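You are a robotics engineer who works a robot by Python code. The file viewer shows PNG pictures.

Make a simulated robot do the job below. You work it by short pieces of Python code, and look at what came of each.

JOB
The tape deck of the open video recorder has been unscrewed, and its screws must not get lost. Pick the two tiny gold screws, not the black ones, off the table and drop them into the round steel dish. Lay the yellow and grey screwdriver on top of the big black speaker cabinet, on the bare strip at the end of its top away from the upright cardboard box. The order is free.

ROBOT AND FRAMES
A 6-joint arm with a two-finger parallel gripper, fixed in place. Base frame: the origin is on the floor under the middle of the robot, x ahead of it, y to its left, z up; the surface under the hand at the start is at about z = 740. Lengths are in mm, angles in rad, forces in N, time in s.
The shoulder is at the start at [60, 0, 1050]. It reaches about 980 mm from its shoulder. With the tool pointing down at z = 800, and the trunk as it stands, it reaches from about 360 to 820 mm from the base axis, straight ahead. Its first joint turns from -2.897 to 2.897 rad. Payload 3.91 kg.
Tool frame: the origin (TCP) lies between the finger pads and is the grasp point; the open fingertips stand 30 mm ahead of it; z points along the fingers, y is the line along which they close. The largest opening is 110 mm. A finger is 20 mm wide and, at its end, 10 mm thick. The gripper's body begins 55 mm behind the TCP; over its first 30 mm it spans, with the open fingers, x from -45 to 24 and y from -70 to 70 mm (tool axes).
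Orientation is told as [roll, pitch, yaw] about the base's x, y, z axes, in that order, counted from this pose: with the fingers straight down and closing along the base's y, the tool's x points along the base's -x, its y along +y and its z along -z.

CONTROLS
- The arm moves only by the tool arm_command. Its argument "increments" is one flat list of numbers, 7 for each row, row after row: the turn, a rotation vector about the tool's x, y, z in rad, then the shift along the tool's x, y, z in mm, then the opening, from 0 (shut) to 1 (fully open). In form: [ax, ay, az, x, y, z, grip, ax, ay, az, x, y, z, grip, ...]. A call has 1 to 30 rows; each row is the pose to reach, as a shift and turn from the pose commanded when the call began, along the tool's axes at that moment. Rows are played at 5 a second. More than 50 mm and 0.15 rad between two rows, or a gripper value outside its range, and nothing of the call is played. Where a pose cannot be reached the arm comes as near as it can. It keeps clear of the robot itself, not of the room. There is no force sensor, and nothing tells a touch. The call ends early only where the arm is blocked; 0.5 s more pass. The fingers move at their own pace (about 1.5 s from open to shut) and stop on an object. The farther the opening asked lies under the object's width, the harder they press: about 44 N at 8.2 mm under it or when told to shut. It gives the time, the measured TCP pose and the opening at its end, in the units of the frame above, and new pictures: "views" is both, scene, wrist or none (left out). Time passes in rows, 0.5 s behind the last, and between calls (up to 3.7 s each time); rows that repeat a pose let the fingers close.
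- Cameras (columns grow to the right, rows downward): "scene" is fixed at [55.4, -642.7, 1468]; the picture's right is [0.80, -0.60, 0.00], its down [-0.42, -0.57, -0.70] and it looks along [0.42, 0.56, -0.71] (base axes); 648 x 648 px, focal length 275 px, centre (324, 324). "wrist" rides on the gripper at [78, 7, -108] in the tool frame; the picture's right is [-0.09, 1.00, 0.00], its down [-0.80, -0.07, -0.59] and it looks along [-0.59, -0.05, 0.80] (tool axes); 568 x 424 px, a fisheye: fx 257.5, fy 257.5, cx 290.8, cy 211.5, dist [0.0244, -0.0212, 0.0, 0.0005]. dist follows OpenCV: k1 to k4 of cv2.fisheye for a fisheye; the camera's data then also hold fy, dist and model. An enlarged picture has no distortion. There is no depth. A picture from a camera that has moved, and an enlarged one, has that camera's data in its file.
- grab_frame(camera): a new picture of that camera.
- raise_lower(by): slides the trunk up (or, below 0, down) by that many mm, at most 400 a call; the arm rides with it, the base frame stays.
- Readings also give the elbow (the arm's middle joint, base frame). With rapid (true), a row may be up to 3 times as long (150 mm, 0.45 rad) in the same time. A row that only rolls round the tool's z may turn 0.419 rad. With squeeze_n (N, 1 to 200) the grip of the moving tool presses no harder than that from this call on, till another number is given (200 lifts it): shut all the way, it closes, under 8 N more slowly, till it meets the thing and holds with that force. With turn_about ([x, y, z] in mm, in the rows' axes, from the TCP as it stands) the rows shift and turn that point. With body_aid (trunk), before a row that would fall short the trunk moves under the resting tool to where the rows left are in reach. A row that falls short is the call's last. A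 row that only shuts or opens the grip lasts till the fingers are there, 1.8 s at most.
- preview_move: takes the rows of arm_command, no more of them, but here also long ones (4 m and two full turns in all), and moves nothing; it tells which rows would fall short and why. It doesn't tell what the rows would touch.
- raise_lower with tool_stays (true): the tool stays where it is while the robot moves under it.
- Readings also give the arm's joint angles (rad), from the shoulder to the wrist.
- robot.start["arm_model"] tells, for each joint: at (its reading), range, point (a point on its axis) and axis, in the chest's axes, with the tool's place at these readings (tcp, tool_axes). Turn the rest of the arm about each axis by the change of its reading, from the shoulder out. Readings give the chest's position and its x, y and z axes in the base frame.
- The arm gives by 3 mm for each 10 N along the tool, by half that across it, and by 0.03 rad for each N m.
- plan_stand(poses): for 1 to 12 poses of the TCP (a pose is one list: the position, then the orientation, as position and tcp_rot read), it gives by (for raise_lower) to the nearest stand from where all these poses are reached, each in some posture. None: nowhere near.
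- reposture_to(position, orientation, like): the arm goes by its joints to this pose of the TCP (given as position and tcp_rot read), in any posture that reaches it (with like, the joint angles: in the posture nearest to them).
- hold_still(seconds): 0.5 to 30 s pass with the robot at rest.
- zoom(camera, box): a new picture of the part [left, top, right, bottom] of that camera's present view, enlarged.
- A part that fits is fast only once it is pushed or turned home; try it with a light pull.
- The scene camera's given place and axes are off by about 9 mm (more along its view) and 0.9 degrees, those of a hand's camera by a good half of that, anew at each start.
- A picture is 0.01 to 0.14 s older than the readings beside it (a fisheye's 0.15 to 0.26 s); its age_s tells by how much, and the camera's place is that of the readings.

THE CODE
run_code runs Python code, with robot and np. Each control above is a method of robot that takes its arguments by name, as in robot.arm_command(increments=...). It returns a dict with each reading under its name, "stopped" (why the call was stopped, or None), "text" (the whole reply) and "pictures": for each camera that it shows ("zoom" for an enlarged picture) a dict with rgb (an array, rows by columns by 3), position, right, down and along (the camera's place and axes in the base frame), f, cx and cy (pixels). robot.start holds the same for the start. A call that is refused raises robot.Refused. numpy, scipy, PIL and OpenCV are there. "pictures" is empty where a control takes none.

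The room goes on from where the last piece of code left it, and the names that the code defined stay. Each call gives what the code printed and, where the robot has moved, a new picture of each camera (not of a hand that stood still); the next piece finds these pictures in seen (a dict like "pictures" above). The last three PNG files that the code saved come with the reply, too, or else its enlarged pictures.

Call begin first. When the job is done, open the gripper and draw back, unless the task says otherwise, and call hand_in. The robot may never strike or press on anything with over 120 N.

Request:
begin()

```text
The code runs in /workdir/runs/start0.
clock: 0.0
position: [473.5, -153.5, 1197.3]
tcp_rot: [-0.001, 0.0, -0.002]
width: 110.1
joint angles: [0.356, 0.084, 0.0, 1.702, 0.0, 1.354, -0.356]
elbow: [126.5, -26.5, 1443.1]
trunk travel left (down, up): [-475.0, 135.0]
chest position: [0.6, 0.8, 1049.2]
chest axes: [[1.0, -0.0002, -0.0001], [0.0002, 1.0, 0.0], [0.0001, 0.0, 1.0]]
at 0 s; pictures: scene, wrist
```

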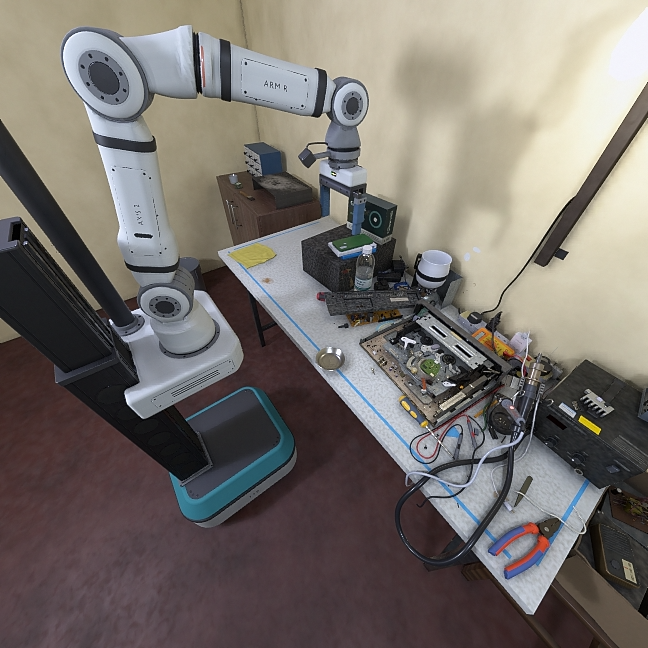

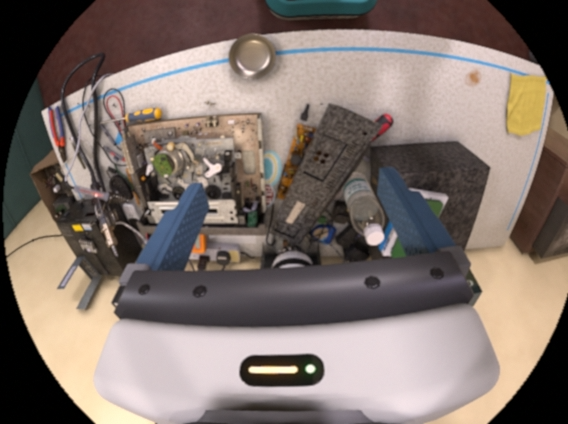

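```python
import json
print({k:(v if k not in('pictures',) else None) for k,v in robot.start.items()})
for k,p in robot.start['pictures'].items():
    print(k,{a:b for a,b in p.items() if a!='rgb'})
r=robot.zoom(camera='scene',box=[280,170,440,330])
r=robot.zoom(camera='scene',box=[300,300,460,460])
r=robot.zoom(camera='wrist',box=[110,20,310,170])
```

```text
{'stopped': None, 'text': 'clock: 0.0\nposition: [473.5, -153.5, 1197.3]\ntcp_rot: [-0.001, 0.0, -0.002]\nwidth: 110.1\njoint angles: [0.356, 0.084, 0.0, 1.702, 0.0, 1.354, -0.356]\nelbow: [126.5, -26.5, 1443.1]\ntrunk travel left (down, up): [-475.0, 135.0]\nchest position: [0.6, 0.8, 1049.2]\nchest axes: [[1.0, -0.0002, -0.0001], [0.0002, 1.0, 0.0], [0.0001, 0.0, 1.0]]', 'clock': 0.0, 'position': [473.5, -153.5, 1197.3], 'tcp_rot': [-0.001, 0.0, -0.002], 'width': 110.1, 'joint angles': [0.356, 0.084, 0.0, 1.702, 0.0, 1.354, -0.356], 'elbow': [126.5, -26.5, 1443.1], 'trunk travel left (down, up)': [-475.0, 135.0], 'chest position': [0.6, 0.8, 1049.2], 'chest axes': [[1.0, -0.0002, -0.0001], [0.0002, 1.0, 0.0], [0.0001, 0.0, 1.0]], 'pictures': None, 'arm_model': {'at': [0.35587, 0.0843, 0.0, 1.70239, 0.0, 1.3549, -0.3557], 'range': [[-2.86234, 2.86234], [-1.46608, 2.05949], [0.0, 0.0], [0.03491, 2.56563], [-2.86234, 2.86234], [-2.00713, 2.00713], [-3.00197, 3.00197]], 'point': [[59.9, 0.0, -159.8], [59.9, 0.0, 0.2], [69.4, -3.5, 119.7], [126.8, -24.9, 395.6], [242.8, -68.0, 407.1], [473.1, -153.6, 353.2], [473.2, -153.6, 283.2]], 'axis': [[0.0001, 0.0, -1.0], [0.3484, 0.9374, 0.0], [0.0, 0.0, 0.0], [0.3484, 0.9374, 0.0], [0.9156, -0.3403, -0.2142], [0.3484, 0.9374, 0.0], [0.0001, 0.0, -1.0]], 'slides': [False, False, False, False, False, False, False], 'tcp': [473.2, -153.6, 148.2], 'tool_axes': [[-1.0, 0.0001, -0.0001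], [0.0001, 1.0, 0.0], [0.0001, 0.0, -1.0]]}}
scene {'position': array([  55.4, -642.7, 1468. ]), 'right': array([ 0.803, -0.596,  0.   ]), 'down': array([-0.4235, -0.5706, -0.7037]), 'along': array([ 0.4194,  0.565 , -0.7105]), 'f': 274.9, 'cx': 324.0, 'cy': 324.0, 'age_s': 0.116}
wrist {'position': array([ 396. , -146.8, 1306.2]), 'right': array([8.870e-02, 9.961e-01, 7.000e-04]), 'down': array([ 0.8006, -0.0718,  0.5949]), 'along': array([ 0.5926, -0.0521, -0.8037]), 'f': 257.5, 'cx': 290.8, 'cy': 211.5, 'fy': 257.5, 'dist': array([ 0.0244, -0.0212,  0.    ,  0.0005]), 'model': 'fisheye', 'age_s': 0.256}
at 0 s; pictures: 002_zoom.png, 003_zoom.png, 004_zoom.png
```

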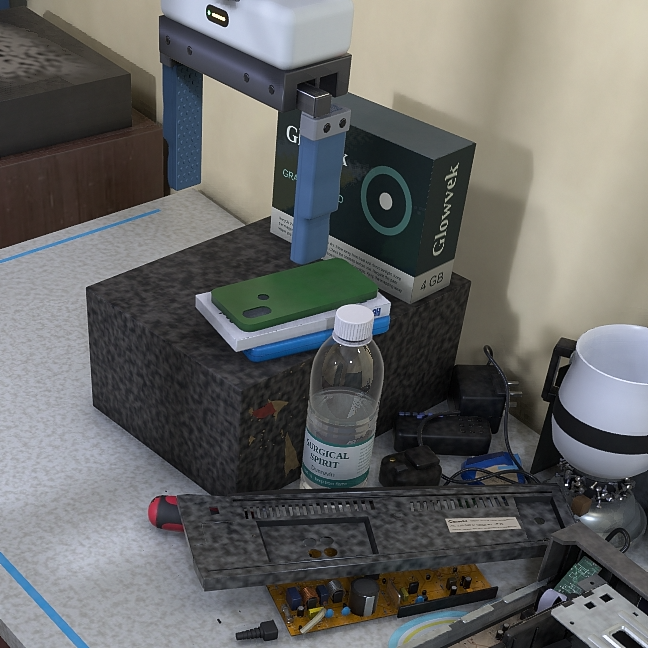

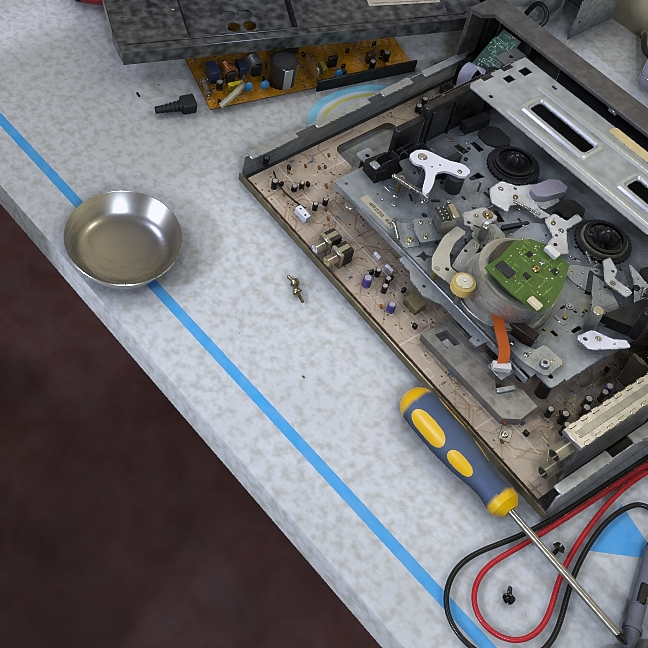

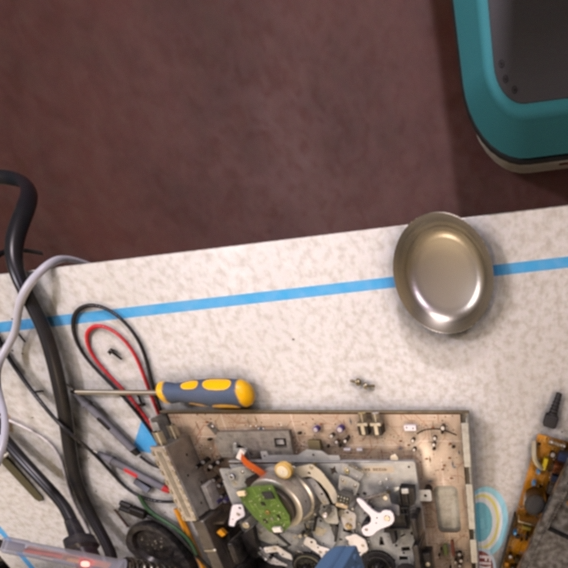

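```python
import cv2
from scipy.spatial.transform import Rotation as Rot
from PIL import Image
np.set_printoptions(precision=2,suppress=True)
def ray(p,u,v):
    if p.get('model')=='fisheye':
        K=np.array([[p['f'],0,p['cx']],[0,p['fy'],p['cy']],[0,0,1]])
        x,y=cv2.fisheye.undistortPoints(np.array([[[u,v]]],float),K,np.array(p['dist'],float))[0,0]
    else:
        x=(u-p['cx'])/p['f'];y=(v-p['cy'])/p['f']
    d=x*np.array(p['right'])+y*np.array(p['down'])+np.array(p['along'])
    return np.array(p['position'],float),d/np.linalg.norm(d)
def onz(p,u,v,z=740):
    o,d=ray(p,u,v);return o+d*(z-o[2])/d[2]
def proj(p,X):
    q=np.array(X,float)-p['position'];c=np.array([q@p['right'],q@p['down'],q@p['along']])
    if p.get('model')=='fisheye':
        r=np.hypot(c[0],c[1]);th=np.arctan2(r,c[2]);k=p['dist']
        td=th*(1+k[0]*th**2+k[1]*th**4+k[2]*th**6+k[3]*th**8)
        return np.array([p['cx']+p['f']*td*c[0]/r,p['cy']+p['fy']*td*c[1]/r])
    return np.array([p['cx']+p['f']*c[0]/c[2],p['cy']+p['f']*c[1]/c[2]])
def tri(*rs):
    A=np.zeros((3,3));b=np.zeros(3)
    for o,d in rs:
        M=np.eye(3)-np.outer(d,d);A+=M;b+=M@o
    X=np.linalg.solve(A,b)
    return X,[round(float(np.linalg.norm(np.cross(X-o,d))),2) for o,d in rs]
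S0=robot.start['pictures']['scene'];W0=robot.start['pictures']['wrist']
za=robot.zoom(camera='scene',box=[353,351,393,391])['pictures']['zoom']
zb=robot.zoom(camera='wrist',box=[190,85,230,125])['pictures']['zoom']
print({a:b for a,b in za.items() if a!='rgb'})
print({a:b for a,b in zb.items() if a!='rgb'})
print('screws',tri(ray(S0,373,371),ray(W0,211,103.5)))
print('dish',tri(ray(S0,330.5,358.5),ray(W0,252,56)))
print('sd handle end',tri(ray(S0,402,398),ray(W0,160,113)))
for n,uv in dict(a=(302,240),b=(341,266),c=(396,239),d=(347,223),e=(303,270)).items(): print(n,onz(S0,*uv,z=740),onz(S0,*uv,z=880))
```

```text
{'position': array([  55.4, -642.7, 1468. ]), 'right': array([ 0.8, -0.6,  0. ]), 'down': array([-0.42, -0.57, -0.7 ]), 'along': array([ 0.42,  0.56, -0.71]), 'f': 4398.3, 'cx': -460.0, 'cy': -428.0, 'age_s': 0.116}
{'position': array([ 396. , -146.8, 1306.2]), 'right': array([0.09, 1.  , 0.  ]), 'down': array([ 0.8 , -0.07,  0.59]), 'along': array([ 0.59, -0.05, -0.8 ]), 'f': 2118.9, 'cx': 1023.3, 'cy': 1256.4, 'age_s': 0.256}
screws (array([ 491.19, -329.61,  742.34]), [7.56, 7.56])
dish (array([ 401.73, -221.59,  761.3 ]), [6.2, 6.2])
sd handle end (array([ 486.09, -453.31,  755.36]), [8.0, 8.0])
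a [767.34 513.72 740.  ] [630.43 291.33 880.  ]
b [778.71 197.35 740.  ] [639.61  35.8  880.  ]
c [1178.85  221.79  740.  ] [962.8   55.55 880.  ]
d [1089.81  524.75  740.  ] [890.88 300.24 880.  ]
e [616.72 276.56 740.  ] [508.78  99.78 880.  ]
at 0 s; pictures: 005_zoom.png, 006_zoom.png
```

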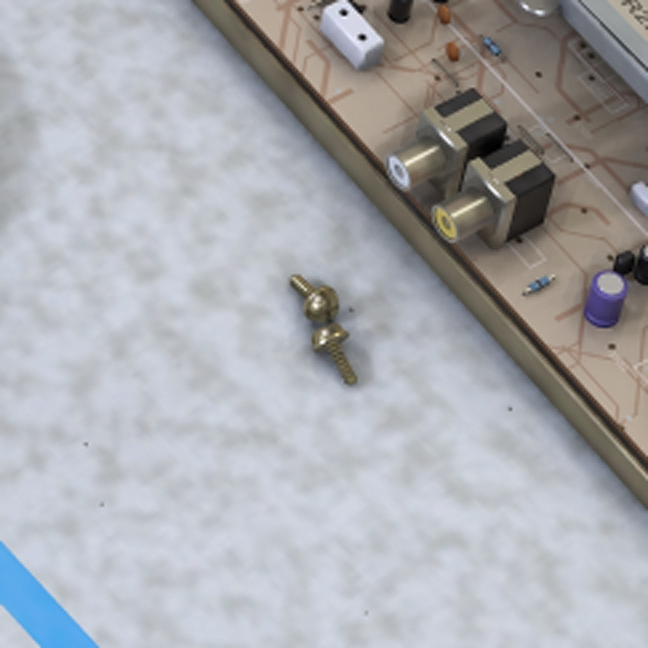

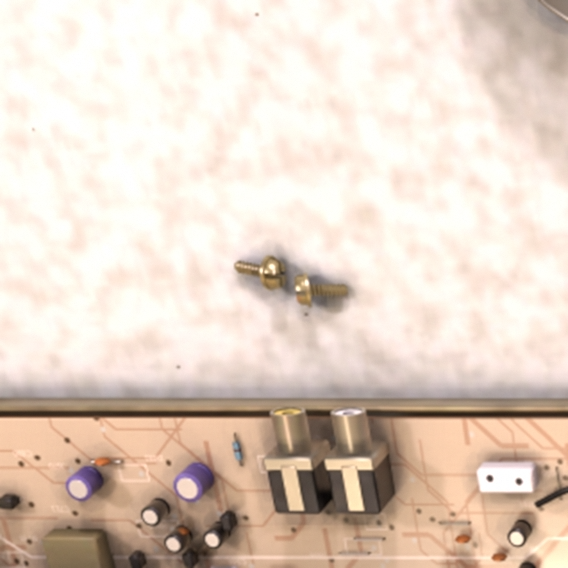

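```python
r=robot.zoom(camera='scene',box=[380,330,600,550])
r=robot.zoom(camera='wrist',box=[30,50,230,250])
r=robot.zoom(camera='wrist',box=[330,100,510,280])
```

```text
at 0 s; pictures: 007_zoom.png, 008_zoom.png, 009_zoom.png
```

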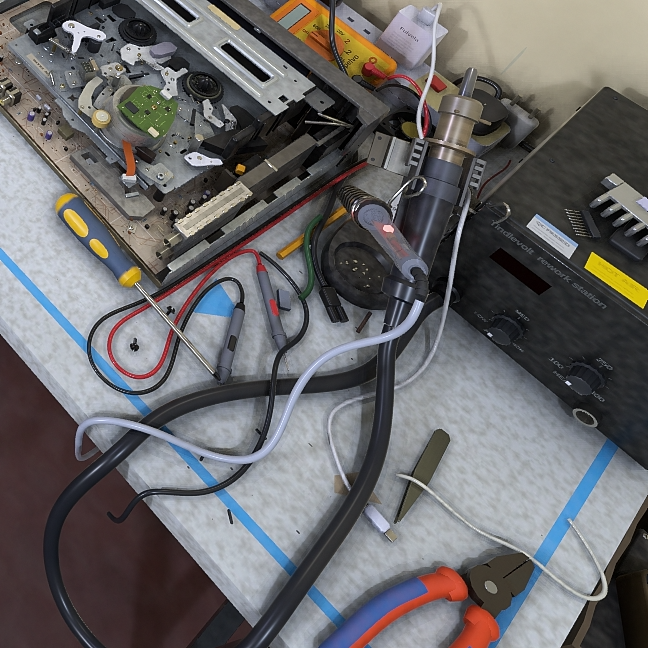

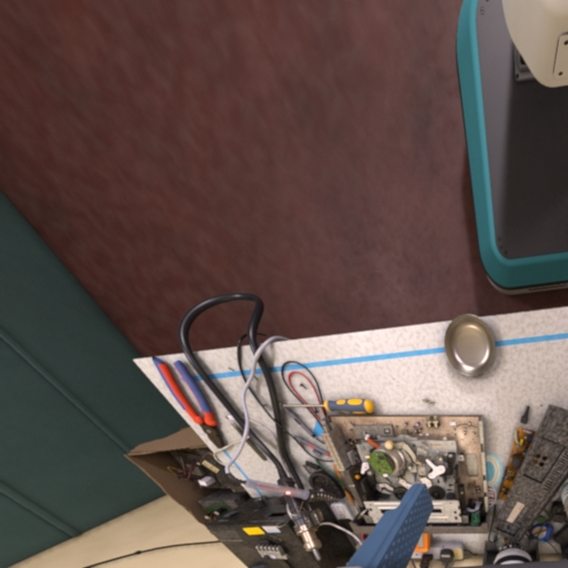

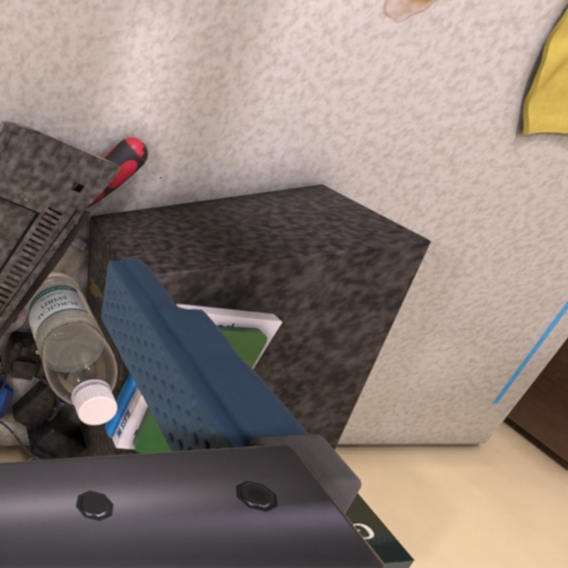

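```python
R0=np.diag([-1.,1,-1])
def RPY(r=0,p=0,y=0): return Rot.from_euler('xyz',[r,p,y]).as_matrix()@R0
def toRPY(R): return Rot.from_matrix(R@R0.T).as_euler('xyz')
cmd={'p':np.array([473.5,-153.5,1197.3]),'R':RPY(0,0,0),'g':1.0}
last={}
def rows_for(wps,step=35,astep=0.12):
    p0,Rb=cmd['p'],cmd['R'];rows=[];pp,RR,gg=p0,Rb,cmd['g'];poses=[]
    for (p,R,g) in wps:
        p=np.array(p,float)
        rv=Rot.from_matrix(RR.T@R).as_rotvec()
        n=max(1,int(np.ceil(np.linalg.norm(p-pp)/step)),int(np.ceil(np.linalg.norm(rv)/astep)))
        for i in range(1,n+1):
            t=i/n;pi=pp+(p-pp)*t;Ri=RR@Rot.from_rotvec(rv*t).as_matrix()
            poses.append((pi,Ri,g))
        pp,RR,gg=p,R,g
    return poses
def enc(poses):
    out=[]
    for pi,Ri,g in poses:
        out+=list(Rot.from_matrix(cmd['R'].T@Ri).as_rotvec())+list(cmd['R'].T@(pi-cmd['p']))+[g]
    return [float(x) for x in out]
def play(poses,views='none',**kw):
    global last
    while poses:
        ch,poses=poses[:30],poses[30:]
        r=robot.arm_command(increments=enc(ch),views=views if not poses else 'none',**kw)
        cmd['p'],cmd['R'],cmd['g']=ch[-1]
        last=r
        err=np.array(r['position'])-cmd['p']
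        if r['stopped'] or np.linalg.norm(err)>5:
            print('!!',r['text']);raise RuntimeError('stopped/short')
    print('t',r['clock'],'pos',r['position'],'rot',r['tcp_rot'],'w',r['width'],'err',err,'j',r['joint angles'],'chest',r['chest position'][2])
    return r
def goto(p=None,R=None,g=None,step=35,astep=0.12,hold=0,views='none',**kw):
    p=cmd['p'] if p is None else np.array(p,float);R=cmd['R'] if R is None else R;g=cmd['g'] if g is None else g
    ps=rows_for([(p,R,g)],step,astep);ps+= [ps[-1]]*hold
    return play(ps,views,**kw)
def prev(p,R,g=None):
    ps=rows_for([(p,R,cmd['g'] if g is None else g)],100,0.3)
    print(robot.preview_move(increments=enc(ps))['text'])
def save(p,name,scale=1):
    im=Image.fromarray(p['rgb'] if isinstance(p,dict) else p)
    if scale!=1: im=im.resize((int(im.width*scale),int(im.height*scale)),Image.LANCZOS)
    im.save(name)
V={}
def snap(name):
    r=robot.grab_frame(camera='wrist');p=r['pictures']['wrist'];p['tcp']=np.array(last['position']);p['rot']=np.array(last['tcp_rot']);V[name]=p;return p
def zoom(cam,box,name=None):
    p=robot.zoom(camera=cam,box=[int(b) for b in box])['pictures']['zoom']
    p['tcp']=np.array(last['position']);p['rot']=np.array(last['tcp_rot'])
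    if name: V[name]=p
    return p
goto([500,170,1170],hold=2)
snap('sp1')
```

```text
t 2.7 pos [500.6, 168.9, 1170.2] rot [-0.002, 0.0, -0.002] w 110.1 err [ 0.6 -1.1  0.2] j [-0.368, 0.171, 0.0, 1.674, 0.0, 1.299, 0.368] chest 1049.2
at 3 s; pictures: scene, wrist
```

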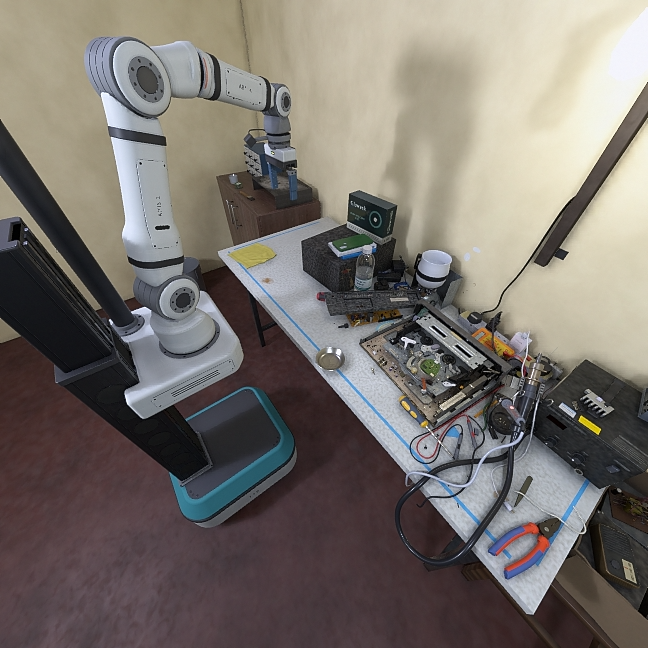

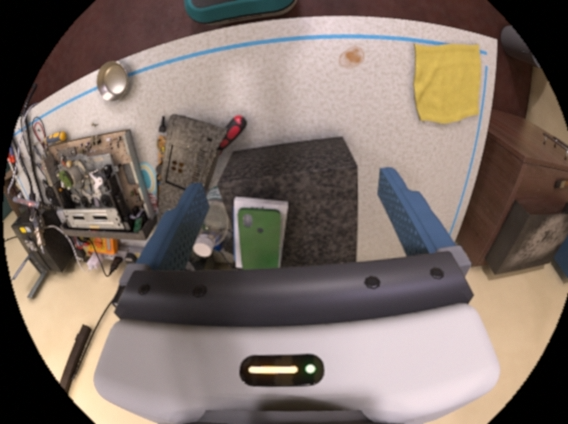

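```python
zoom('wrist',[200,110,380,290],'sp1z')
goto([640,170,1170],RPY(0,0.25,0),hold=2)
snap('sp2')
zoom('scene',[290,180,410,300],'spS')
```

```text
t 4.4 pos [639.7, 170.2, 1171.1] rot [0.001, 0.251, 0.0] w 110.1 err [-0.3  0.2  1.1] j [-0.262, 0.686, 0.0, 0.895, 0.068, 1.803, 0.269] chest 1049.2
at 4 s; pictures: scene, wrist, 013_zoom.png, 016_zoom.png
```

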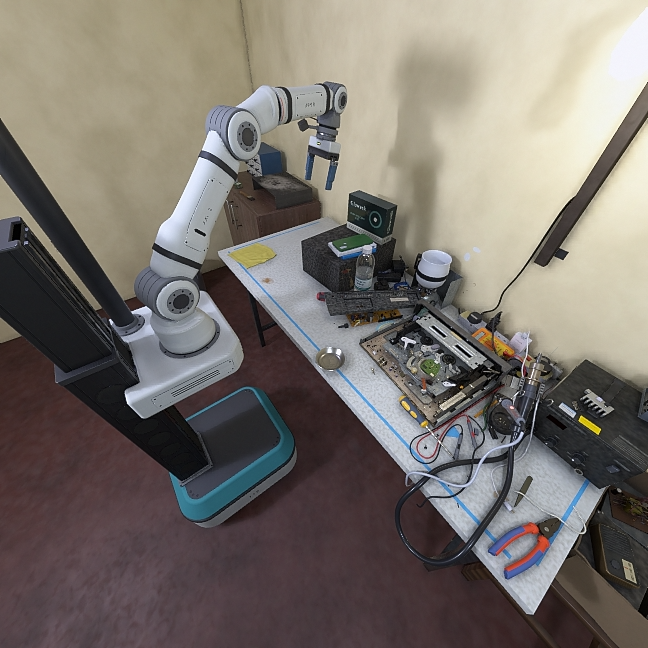

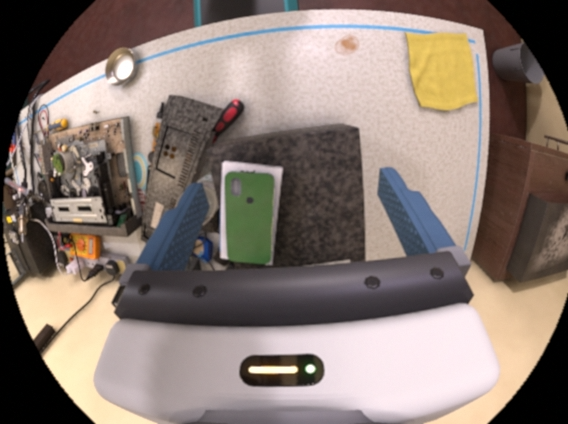

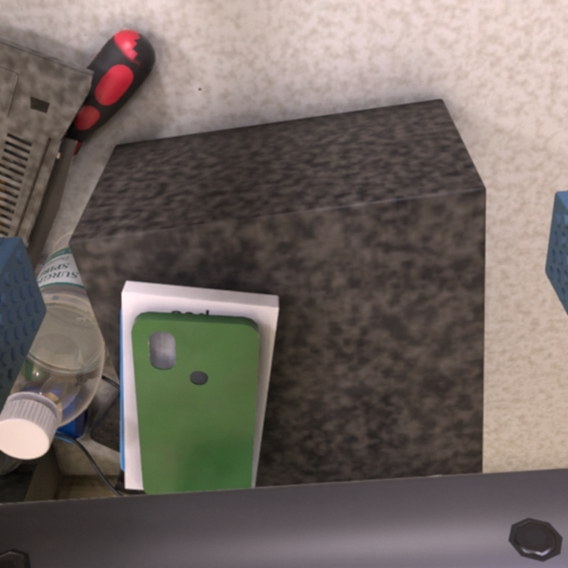

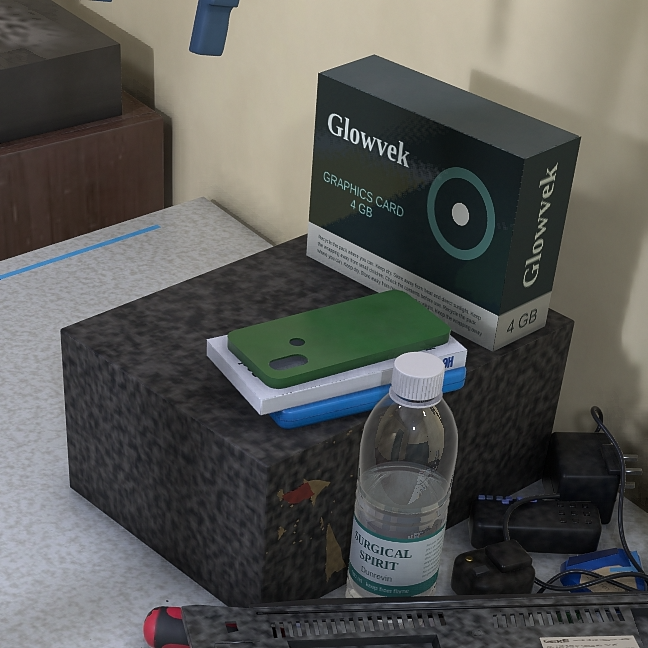

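```python
p2=zoom('wrist',[200,100,380,280],'sp2z')
p1=V['sp1z'];ps=V['spS']
print('near-left top',tri(ray(p1,485,188),ray(ps,61,329)))
print('near-left bottom',tri(ray(p1,442,99),ray(ps,70,487)))
print('near-right top',tri(ray(p1,70,243),ray(ps,266,463)))
print('white near-left',tri(ray(p1,279,295),ray(ps,207,340)))
print('white near-right',tri(ray(p1,123,291),ray(ps,260,401)))
```

```text
near-left top (array([619.34, 273.89, 888.56]), [3.24, 3.24])
near-left bottom (array([619.4 , 274.26, 740.99]), [3.94, 3.94])
near-right top (array([630.13,  28.8 , 892.36]), [5.15, 5.15])
white near-left (array([666.34, 150.21, 917.29]), [0.9, 0.9])
white near-right (array([649.57,  61.37, 918.68]), [5.3, 5.3])
at 4 s; pictures: 018_zoom.png
```

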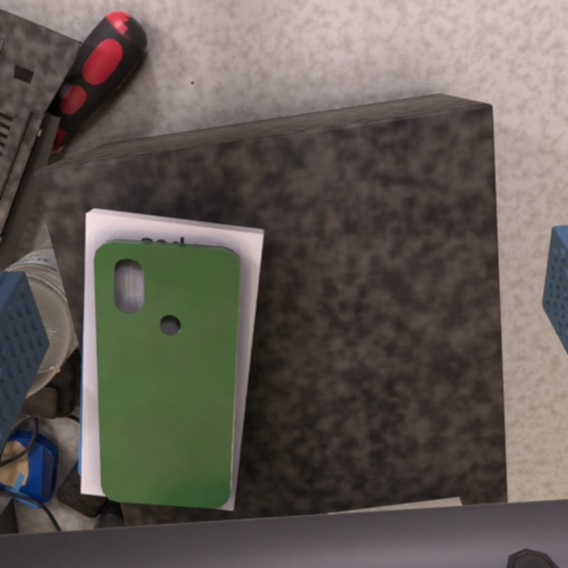

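```python
print('near-left top',tri(ray(p1,485,188),ray(p2,492.5,104)))
print('near-left bottom',tri(ray(p1,442,99),ray(p2,441,94)))
print('near-right top',tri(ray(p1,70,243),ray(p2,36,171)))
print('white near-left',tri(ray(p1,279,295),ray(p2,264,234)))
print('white near-right',tri(ray(p1,123,291),ray(p2,86,212)))
print('cam hole',tri(ray(p1,199,378),ray(p2,170.5,324)))
for uv in [(492.5,104),(36,171),(508,500),(460,498),(330,513)]: print(uv,onz(p2,*uv,z=890))
goto([480,-100,1150],RPY(0,0,0))
goto([480,-330,1000],RPY(0,0,0),hold=2)
snap('a0')
zoom('wrist',[230,40,350,160],'a0z')
```

```text
near-left top (array([622.55, 273.06, 889.07]), [0.04, 0.04])
near-left bottom (array([623.56, 272.68, 740.39]), [0.58, 0.58])
near-right top (array([635.86,  27.03, 892.2 ]), [0.5, 0.5])
white near-left (array([678.42, 148.46, 901.08]), [0.32, 0.32])
white near-right (array([655.57,  59.14, 919.  ]), [0.23, 0.23])
cam hole (array([715.87,  96.01, 930.65]), [0.14, 0.14])
(492.5, 104) [622.48 272.79 890.  ]
(36, 171) [636.1   26.75 890.  ]
(508, 500) [865.91 287.03 890.  ]
(460, 498) [862.16 256.38 890.  ]
(330, 513) [867.49 172.26 890.  ]
t 6.7 pos [478.8, -99.5, 1151.5] rot [0.002, -0.002, -0.001] w 110.1 err [-1.2  0.5  1.5] j [0.234, 0.08, 0.0, 1.836, 0.002, 1.225, -0.236] chest 1049.2
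t 9.0 pos [481.8, -330.9, 999.2] rot [0.0, 0.0, -0.001] w 110.1 err [ 1.8 -0.9 -0.8] j [0.667, 0.464, 0.0, 1.731, 0.0, 0.948, -0.667] chest 1049.2
at 9 s; pictures: scene, wrist, 022_zoom.png
```

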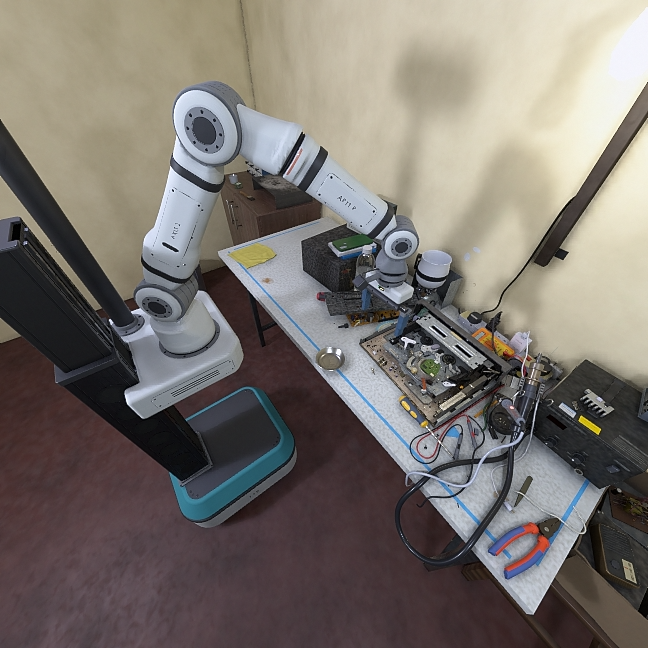

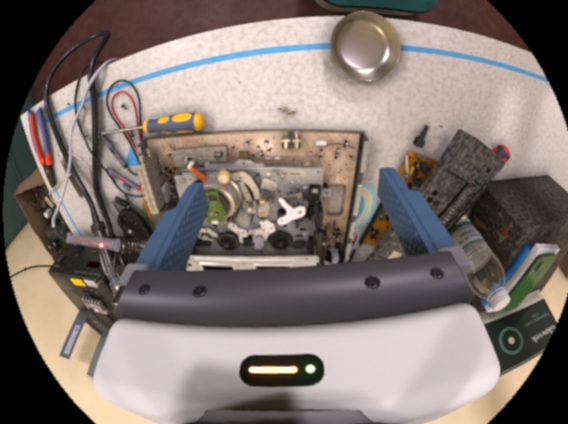

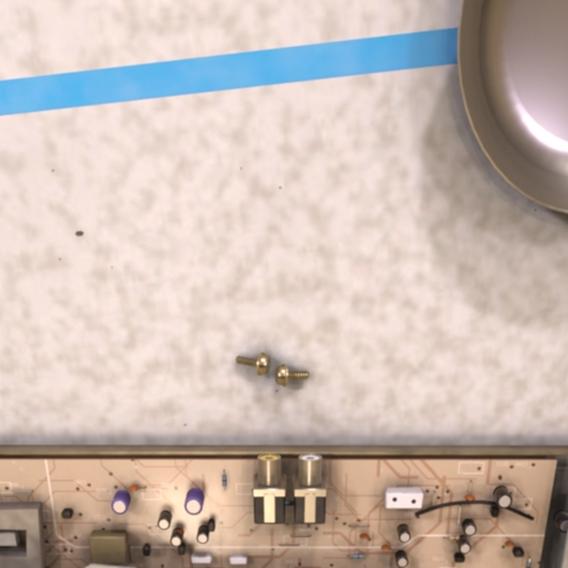

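```python
T=np.array([488,-325,740.])
def view(name,half=60,tgt=T):
    p=snap(name);u,v=proj(p,tgt)
    u=np.clip(u,half,568-half);v=np.clip(v,half,424-half)
    return zoom('wrist',[round(u-half),round(v-half),round(u+half),round(v+half)],name+'z')
goto([470,-330,900],RPY(0,0,0),hold=3);view('b0')
goto([470,-330,900],RPY(0,0,np.pi/2),hold=3);view('b90')
goto([470,-330,900],RPY(0,0,0));
goto([470,-330,900],RPY(0,0,-np.pi/2),hold=3);view('bm90')
```

```text
t 10.2 pos [470.5, -329.9, 900.1] rot [0.0, 0.0, -0.001] w 110.1 err [0.5 0.1 0.1] j [0.677, 0.595, 0.0, 1.833, -0.002, 0.714, -0.677] chest 1049.2
t 13.7 pos [471.7, -329.1, 900.7] rot [0.004, 0.001, 1.572] w 110.1 err [1.7 0.9 0.7] j [0.677, 0.595, 0.0, 1.831, -0.003, 0.717, -2.246] chest 1049.2
t 16.9 pos [469.2, -330.9, 900.0] rot [-0.002, 0.0, -0.003] w 110.1 err [-0.8 -0.9  0. ] j [0.677, 0.595, 0.0, 1.831, -0.002, 0.716, -0.672] chest 1049.2
t 20.3 pos [467.6, -331.1, 900.8] rot [-0.002, 0.003, -1.568] w 110.1 err [-2.4 -1.1  0.8] j [0.679, 0.595, 0.0, 1.829, 0.0, 0.719, 0.888] chest 1049.2
at 20 s; pictures: scene, wrist, 026_zoom.png, 029_zoom.png, 033_zoom.png
```

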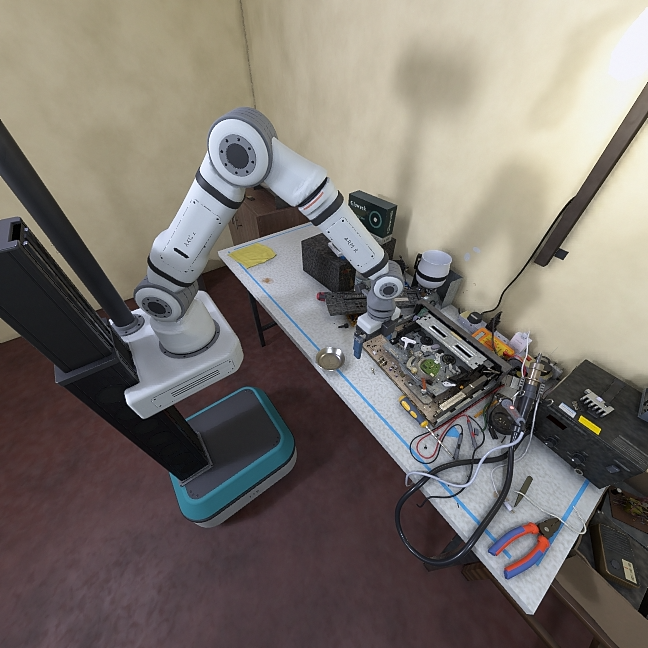

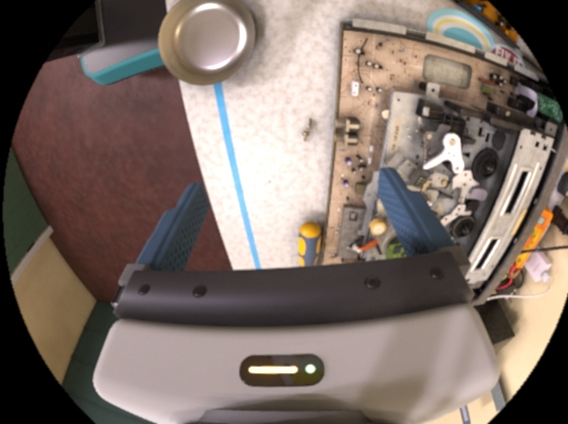

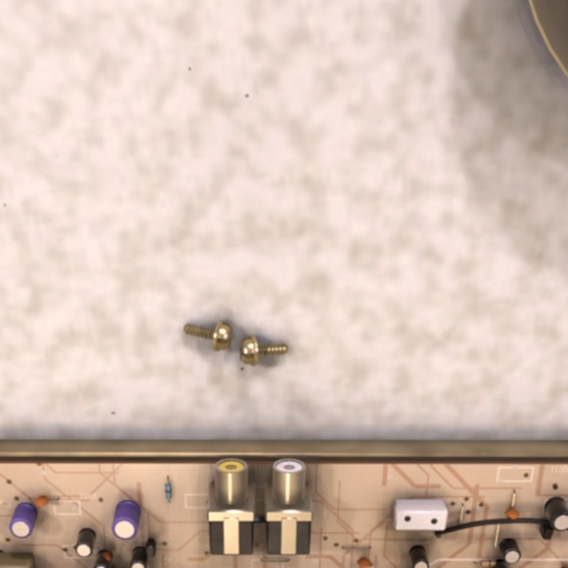

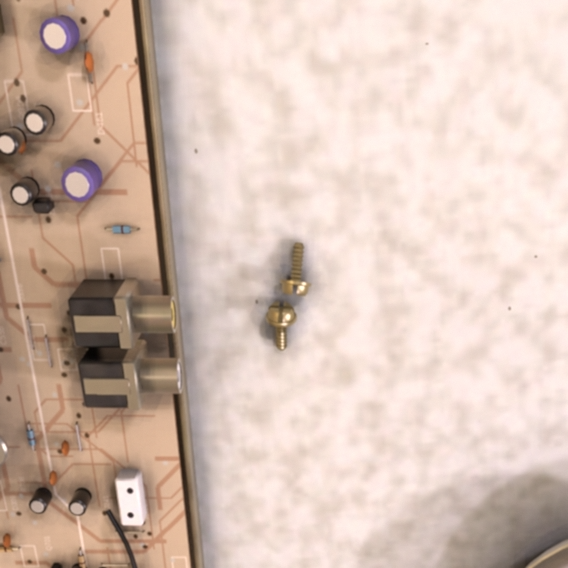

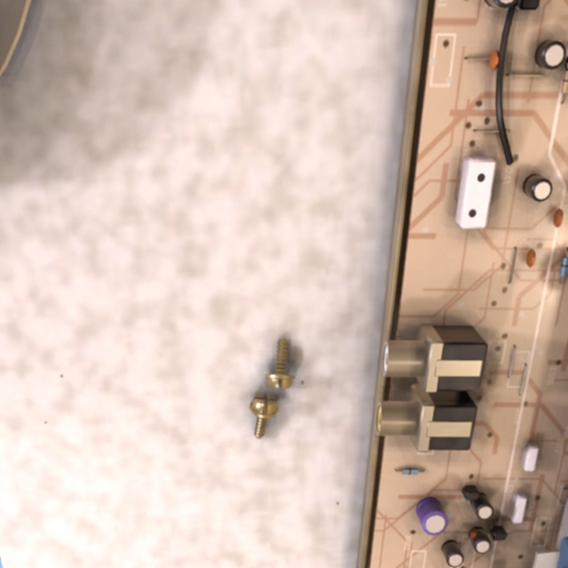

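```python
goto([470,-330,900],RPY(0,0,-np.pi*0.999),hold=3);view('b180')
goto([470,-330,900],RPY(0,0,-np.pi/2))
goto([480,-330,840],RPY(0,0,-np.pi/2),g=0.3,hold=6);view('cm90',half=70)
```

```text
t 23.8 pos [471.1, -329.9, 899.6] rot [-0.003, 0.001, -3.136] w 110.1 err [ 1.1  0.1 -0.4] j [0.679, 0.595, 0.0, 1.831, 0.005, 0.717, 2.454] chest 1049.2
t 27.1 pos [470.8, -330.0, 899.8] rot [-0.002, -0.004, -1.574] w 110.1 err [ 0.8  0.  -0.2] j [0.677, 0.593, 0.0, 1.831, -0.003, 0.717, 0.899] chest 1049.2
t 28.9 pos [479.6, -330.2, 840.4] rot [0.0, -0.004, -1.572] w 32.6 err [-0.4 -0.2  0.4] j [0.665, 0.716, 0.0, 1.817, -0.003, 0.607, 0.911] chest 1049.2
at 29 s; pictures: scene, wrist, 037_zoom.png, 041_zoom.png
```

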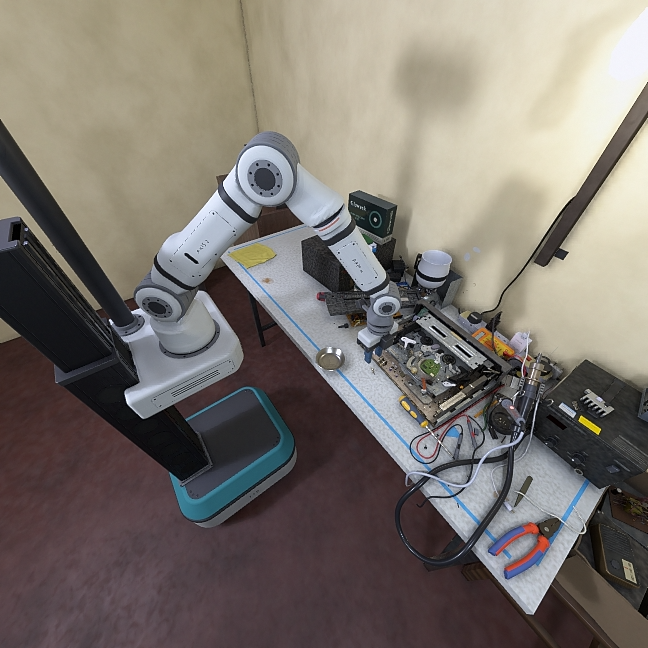

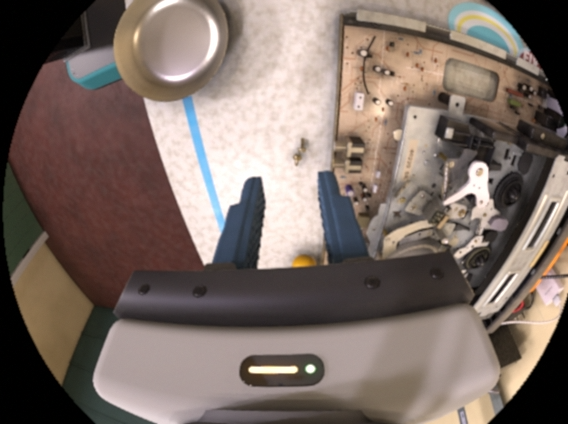

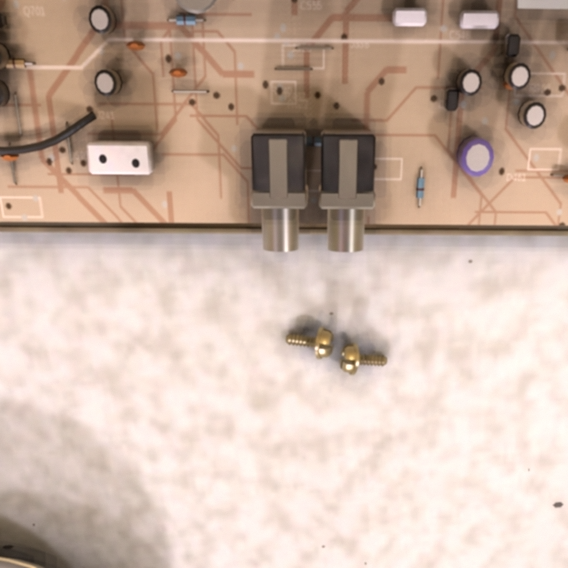

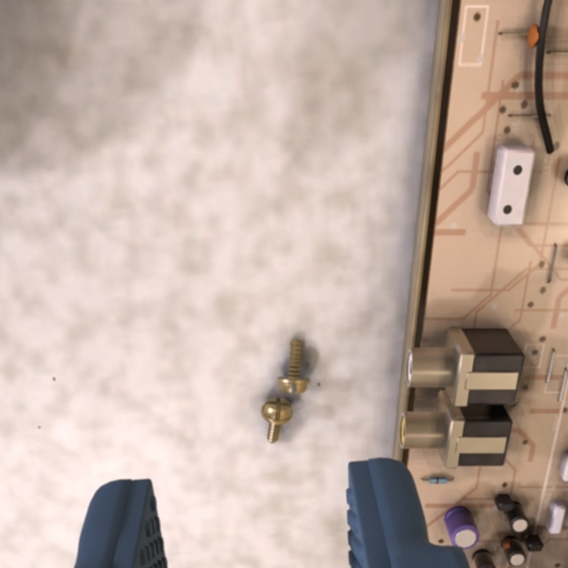

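```python
from scipy.optimize import least_squares
obs={
's1':{'b0z':(242,369),'b90z':(257,302),'bm90z':(302,382),'a0z':(277,391),'b180z':(331,313),'cm90z':(319,384)},
's2':{'b0z':(113,413),'b90z':(196,151),'bm90z':(338,503),'a0z':(185,425),'b180z':(470,261)},
's3':{'b0z':(247,96),'b90z':(509,308),'bm90z':(62,376),'a0z':(280,187),'b180z':(323,546),'cm90z':(54,379)},
's4':{'b0z':(190,69),'b90z':(535,256),'bm90z':(45,422),'a0z':(241,168),'b180z':(365,563),'cm90z':(39,427)},
'h1':{'b0z':(411,515),'b90z':(129,490),'bm90z':(472,213),'b180z':(136,162),'cm90z':(507,209)},
'h2':{'b0z':(433,517),'b90z':(129,518),'bm90z':(481,177),'b180z':(103,158),'cm90z':(517,170)},
}
def refine(p,uv,r=3):
    g=cv2.GaussianBlur(p['rgb'].astype(np.float32).mean(2),(0,0),0.8);u,v=uv
    w=g[v-r:v+r+1,u-r:u+r+1];j,i=np.unravel_index(w.argmin(),w.shape);u,v=u-r+i,v-r+j
    w=g[v-2:v+3,u-2:u+3];w=np.clip((w.max()+w.min())/2-w,0,None);yy,xx=np.mgrid[-2:3,-2:3]
    return (u+(w*xx).sum()/w.sum(),v+(w*yy).sum()/w.sum())
obs2={k:{n:refine(V[n],uv) for n,uv in o.items()} for k,o in obs.items()}
for k,o in obs2.items(): print(k,tri(*[ray(V[n],*uv) for n,uv in o.items()]))
def corr(p,x,dp=None):
    Rt=RPY(*p['rot']);q=dict(p)
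    dR=Rt@Rot.from_rotvec(x[3:6]).as_matrix()@Rt.T
    q['position']=p['position']+Rt@x[:3]
    if dp is not None:
        q['position']=q['position']+dp[:3];dR=Rot.from_rotvec(dp[3:]).as_matrix()@dR
    for a in('right','down','along'): q[a]=dR@p[a]
    return q
names=sorted({n for o in obs2.values() for n in o});keys=list(obs2)
def res(x):
    out=[];P=x[6:6+3*len(keys)].reshape(-1,3);D=x[6+3*len(keys):].reshape(-1,6)
    cs={n:corr(V[n],x,D[i]) for i,n in enumerate(names)}
    for i,k in enumerate(keys):
        for n,uv in obs2[k].items(): out+=list((proj(cs[n],P[i])-uv)/0.6)
    out+=list(x[:3]/4)+list(x[3:6]/0.007)+list((D[:,:3]/0.6).ravel())+list((D[:,3:]/0.002).ravel())
    return np.array(out)
x0=np.r_[np.zeros(6),np.concatenate([tri(*[ray(V[n],*uv) for n,uv in obs2[k].items()])[0] for k in keys]),np.zeros(6*len(names))]
s=least_squares(res,x0,x_scale='jac');cal=s.x[:6]
cov=np.linalg.inv(s.jac.T@s.jac)
np.set_printoptions(precision=4)
print(cal,np.sqrt(np.diag(cov))[:9],s.cost);print(s.x[6:24].reshape(-1,3));print(names);print(s.x[24:].reshape(-1,6))
np.set_printoptions(precision=2)
for n in names:
    p=V[n];Rt=RPY(*p['rot']);print(n,Rt.T@(p['position']-p['tcp']))
```

```text
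s1 (array([ 494.98, -335.3 ,  760.26]), [0.57, 0.77, 1.1, 3.17, 1.45, 1.87])
s2 (array([ 503.35, -368.82,  762.28]), [0.83, 0.91, 1.36, 3.12, 0.57])
s3 (array([ 435.15, -328.63,  759.94]), [0.59, 0.53, 1.27, 2.11, 1.66, 2.24])
s4 (array([ 429.04, -340.04,  759.73]), [0.55, 0.48, 1.28, 2.05, 1.69, 2.38])
h1 (array([ 530.24, -297.17,  776.07]), [0.86, 0.4, 0.36, 0.82, 0.95])
h2 (array([ 531.59, -290.52,  776.07]), [0.85, 0.4, 0.4, 0.87, 0.94])
[ 4.4841  0.836  -0.065   0.0012  0.0071  0.0001] [1.1007 0.975  3.9972 0.0029 0.0029 0.0069 0.3997 0.3876 4.5941] 5.536529136152081
[[ 496.1683 -335.9556  739.6125]
 [ 505.5539 -371.9106  739.6217]
 [ 431.5572 -328.7189  739.6884]
 [ 424.9995 -340.9952  739.6791]
 [ 534.9235 -294.803   757.6951]
 [ 536.4279 -287.5941  757.5541]]
['a0z', 'b0z', 'b180z', 'b90z', 'bm90z', 'cm90z']
[[-0.2202 -0.0065  0.1152 -0.0001  0.0007  0.0001]
 [ 0.0578  0.088  -0.3159  0.0004  0.0003  0.0004]
 [ 0.2779  0.1354 -0.0678  0.0004 -0.0007 -0.0015]
 [-0.093   0.0602  0.3693  0.0004 -0.0001  0.0016]
 [ 0.2557 -0.436  -0.3491 -0.0007 -0.001  -0.0007]
 [-0.2783  0.1589  0.2484 -0.0001  0.0009  0.0001]]
a0z [  77.81    6.82 -108.5 ]
b0z [  77.41    6.22 -108.8 ]
b180z [  76.57    7.2  -109.75]
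b90z [  78.7     7.93 -107.99]
bm90z [  78.4     9.   -108.38]
cm90z [  77.28    7.91 -107.71]
at 29 s; pictures: none, as the robot has not moved
```

```python
r=robot.grab_frame(camera='wrist');print(r['text']);print([k for k in r])
last=robot.hold_still(seconds=0.5);print(last['text'])
f1=zoom('wrist',[235,140,355,260],'f33')
print(RPY(*f1['rot']).T@(f1['position']-f1['tcp']))
goto(g=0.1,hold=6);last=robot.hold_still(seconds=0.5);print(last['text'])
f2=zoom('wrist',[255,140,335,220],'f11')
goto(g=0.0,hold=4,squeeze_n=20);last=robot.hold_still(seconds=0.5);print(last['text'])
f3=zoom('wrist',[255,140,335,220],'f0')
```

```text
taken
['stopped', 'text', 'taken', 'pictures']
clock: 29.4
position: [479.6, -330.2, 840.4]
tcp_rot: [0.0, -0.004, -1.572]
width: 32.6
joint angles: [0.665, 0.716, 0.0, 1.817, -0.003, 0.607, 0.911]
elbow: [289.5, -177.5, 1328.3]
trunk travel left (down, up): [-475.0, 135.0]
chest position: [0.7, 0.8, 1049.2]
chest axes: [[1.0, 0.0, -0.0001], [0.0, 1.0, 0.0], [0.0001, 0.0, 1.0]]
[  77.28    7.91 -107.71]
t 31.4 pos [479.7, -330.2, 840.2] rot [0.0, -0.004, -1.572] w 10.7 err [-0.3 -0.2  0.2] j [0.665, 0.716, 0.0, 1.817, -0.005, 0.607, 0.911] chest 1049.2
clock: 31.9
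position: [479.7, -330.2, 840.1]
tcp_rot: [0.0, -0.004, -1.572]
width: 10.7
joint angles: [0.665, 0.716, 0.0, 1.817, -0.005, 0.607, 0.911]
elbow: [289.5, -177.5, 1328.3]
trunk travel left (down, up): [-475.0, 135.0]
chest position: [0.6, 0.8, 1049.2]
chest axes: [[1.0, 0.0, -0.0001], [0.0, 1.0, 0.0], [0.0001, 0.0, 1.0]]
t 33.5 pos [479.9, -330.2, 840.7] rot [0.0, -0.004, -1.572] w 0.0 err [-0.1 -0.2  0.7] j [0.665, 0.716, 0.0, 1.815, -0.005, 0.609, 0.911] chest 1049.2
clock: 34.0
position: [479.9, -330.2, 840.7]
tcp_rot: [0.0, -0.004, -1.572]
width: 0.0
joint angles: [0.665, 0.716, 0.0, 1.815, -0.005, 0.609, 0.911]
elbow: [289.5, -177.5, 1328.3]
trunk travel left (down, up): [-475.0, 135.0]
chest position: [0.6, 0.8, 1049.2]
chest axes: [[1.0, 0.0, -0.0001], [0.0, 1.0, 0.0], [0.0001, 0.0, 1.0]]
at 34 s; pictures: scene, wrist, 045_zoom.png, 048_zoom.png, 051_zoom.png
```

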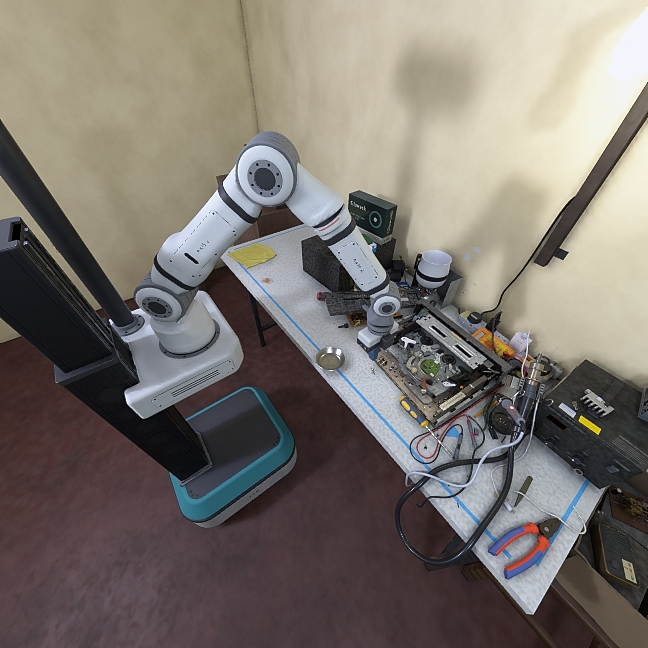

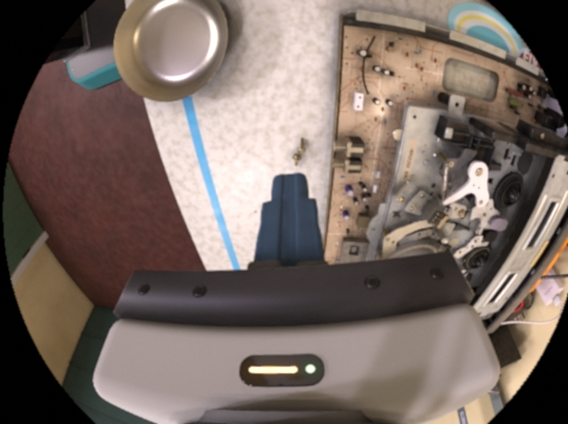

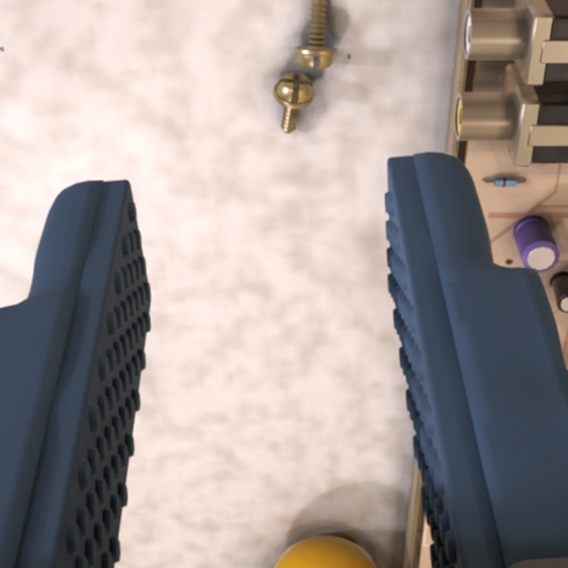

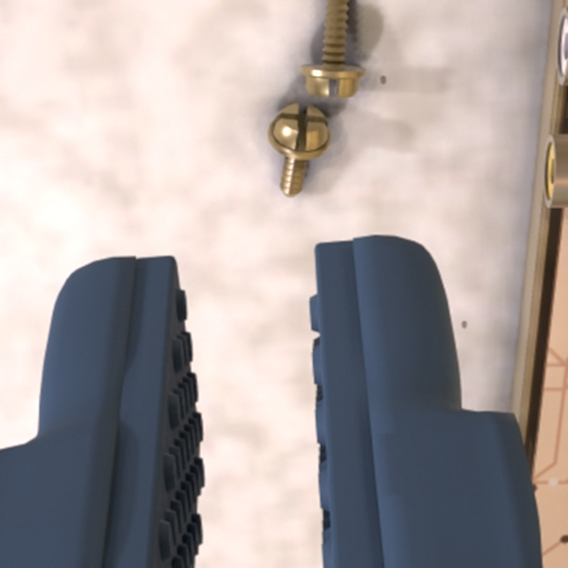

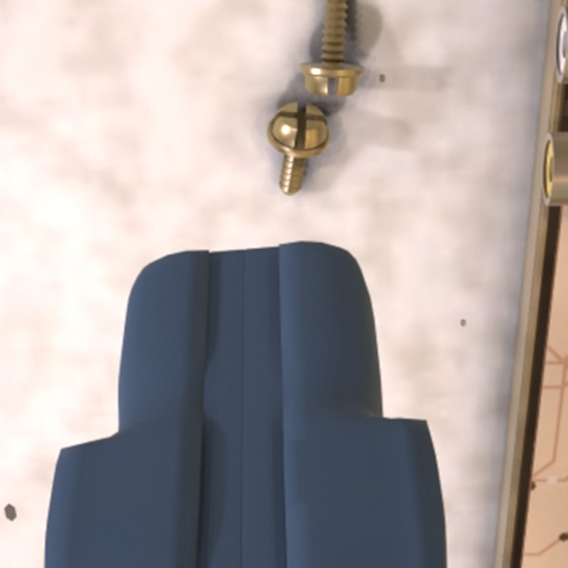

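```python
allv=[v for k,v in V.items() if 'tcp' in v and k not in('spS',)]
cp=np.mean([RPY(*v['rot']).T@(v['position']-v['tcp']) for v in allv],0)
cR=Rot.from_matrix([RPY(*v['rot']).T@np.c_[v['right'],v['down'],v['along']] for v in allv]).mean().as_matrix()
print(cp,cR.T)
def toolcam(p,x=None):
    x=cal if x is None else x
    q=dict(p);q['position']=cp+x[:3];M=Rot.from_rotvec(x[3:6]).as_matrix()@cR
    q['right'],q['down'],q['along']=M.T;return q
for p,uvs,w in[(f1,[(128,180),(388,157)],32.6),(f2,[(172,256),(316,244)],10.7),(f3,[(245,249),(208,251),(280,245)],0)]:
    print(w,[onz(toolcam(p),*uv,z=30) for uv in uvs])
z0=zoom('wrist',[255,140,335,220])
C=lambda n:corr(V[n],cal,s.x[24:].reshape(-1,6)[names.index(n)] if n in names else None)
pts={'A_head':{'b0z':(222,336),'b180z':(350,360),'b90z':(295,286),'bm90z':(264,406),'cm90z':(277,410)},
'A_tip':{'b0z':(184,329),'b180z':(387,361),'b90z':(299,243),'bm90z':(259,437),'cm90z':(273,443)},
'B_head':{'b0z':(250,351),'b180z':(323,343),'b90z':(281,315),'bm90z':(280,381),'cm90z':(293,384)},
'B_tip':{'b0z':(288,349),'b180z':(287,339),'b90z':(282,349),'bm90z':(284,338),'cm90z':(297,338)},
'rca_y':{'b0z':(231,466),'b180z':(345,251),'b90z':(173,314),'bm90z':(380,419),'cm90z':(404,431)}}
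P={}
for k,o in pts.items():
    P[k],e=tri(*[ray(C(n),*uv) for n,uv in o.items()]);print(k,P[k],e)
print('head dia',np.linalg.norm(onz(C('b0z'),223,321,743)-onz(C('b0z'),221,351,743)))
print('rec edge',onz(C('b180z'),100,229,755),onz(C('b180z'),500,229,755),onz(C('b0z'),100,439,740),onz(C('b0z'),500,441,740))
```

```text
[  77.53    7.4  -108.31] [[-0.09  1.   -0.  ]
 [-0.8  -0.07 -0.59]
 [-0.59 -0.05  0.8 ]]
32.6 [array([  9.47, -16.44,  30.  ]), array([ 9.86, 18.14, 30.  ])]
10.7 [array([ 9.52, -5.47, 30.  ]), array([ 9.59,  7.16, 30.  ])]
0 [array([ 9.64,  0.96, 30.  ]), array([ 9.73, -2.28, 30.  ]), array([ 9.77,  4.03, 30.  ])]
A_head [ 485.47 -340.06  743.95] [0.09, 0.23, 0.05, 0.13, 0.19]
A_tip [ 483.67 -349.72  741.61] [0.11, 0.25, 0.27, 0.23, 0.25]
B_head [ 489.99 -333.42  744.29] [0.22, 0.15, 0.14, 0.29, 0.06]
B_tip [ 491.43 -323.63  740.92] [0.18, 0.48, 0.35, 0.35, 0.28]
rca_y [ 514.1  -340.37  760.2 ] [0.16, 0.46, 0.26, 0.39, 0.35]
head dia 7.899157312731373
rec edge [ 522.24 -283.47  755.  ] [ 514.43 -376.9   755.  ] [ 512.81 -376.7   740.  ] [ 523.08 -267.3   740.  ]
at 34 s; pictures: 053_zoom.png
```

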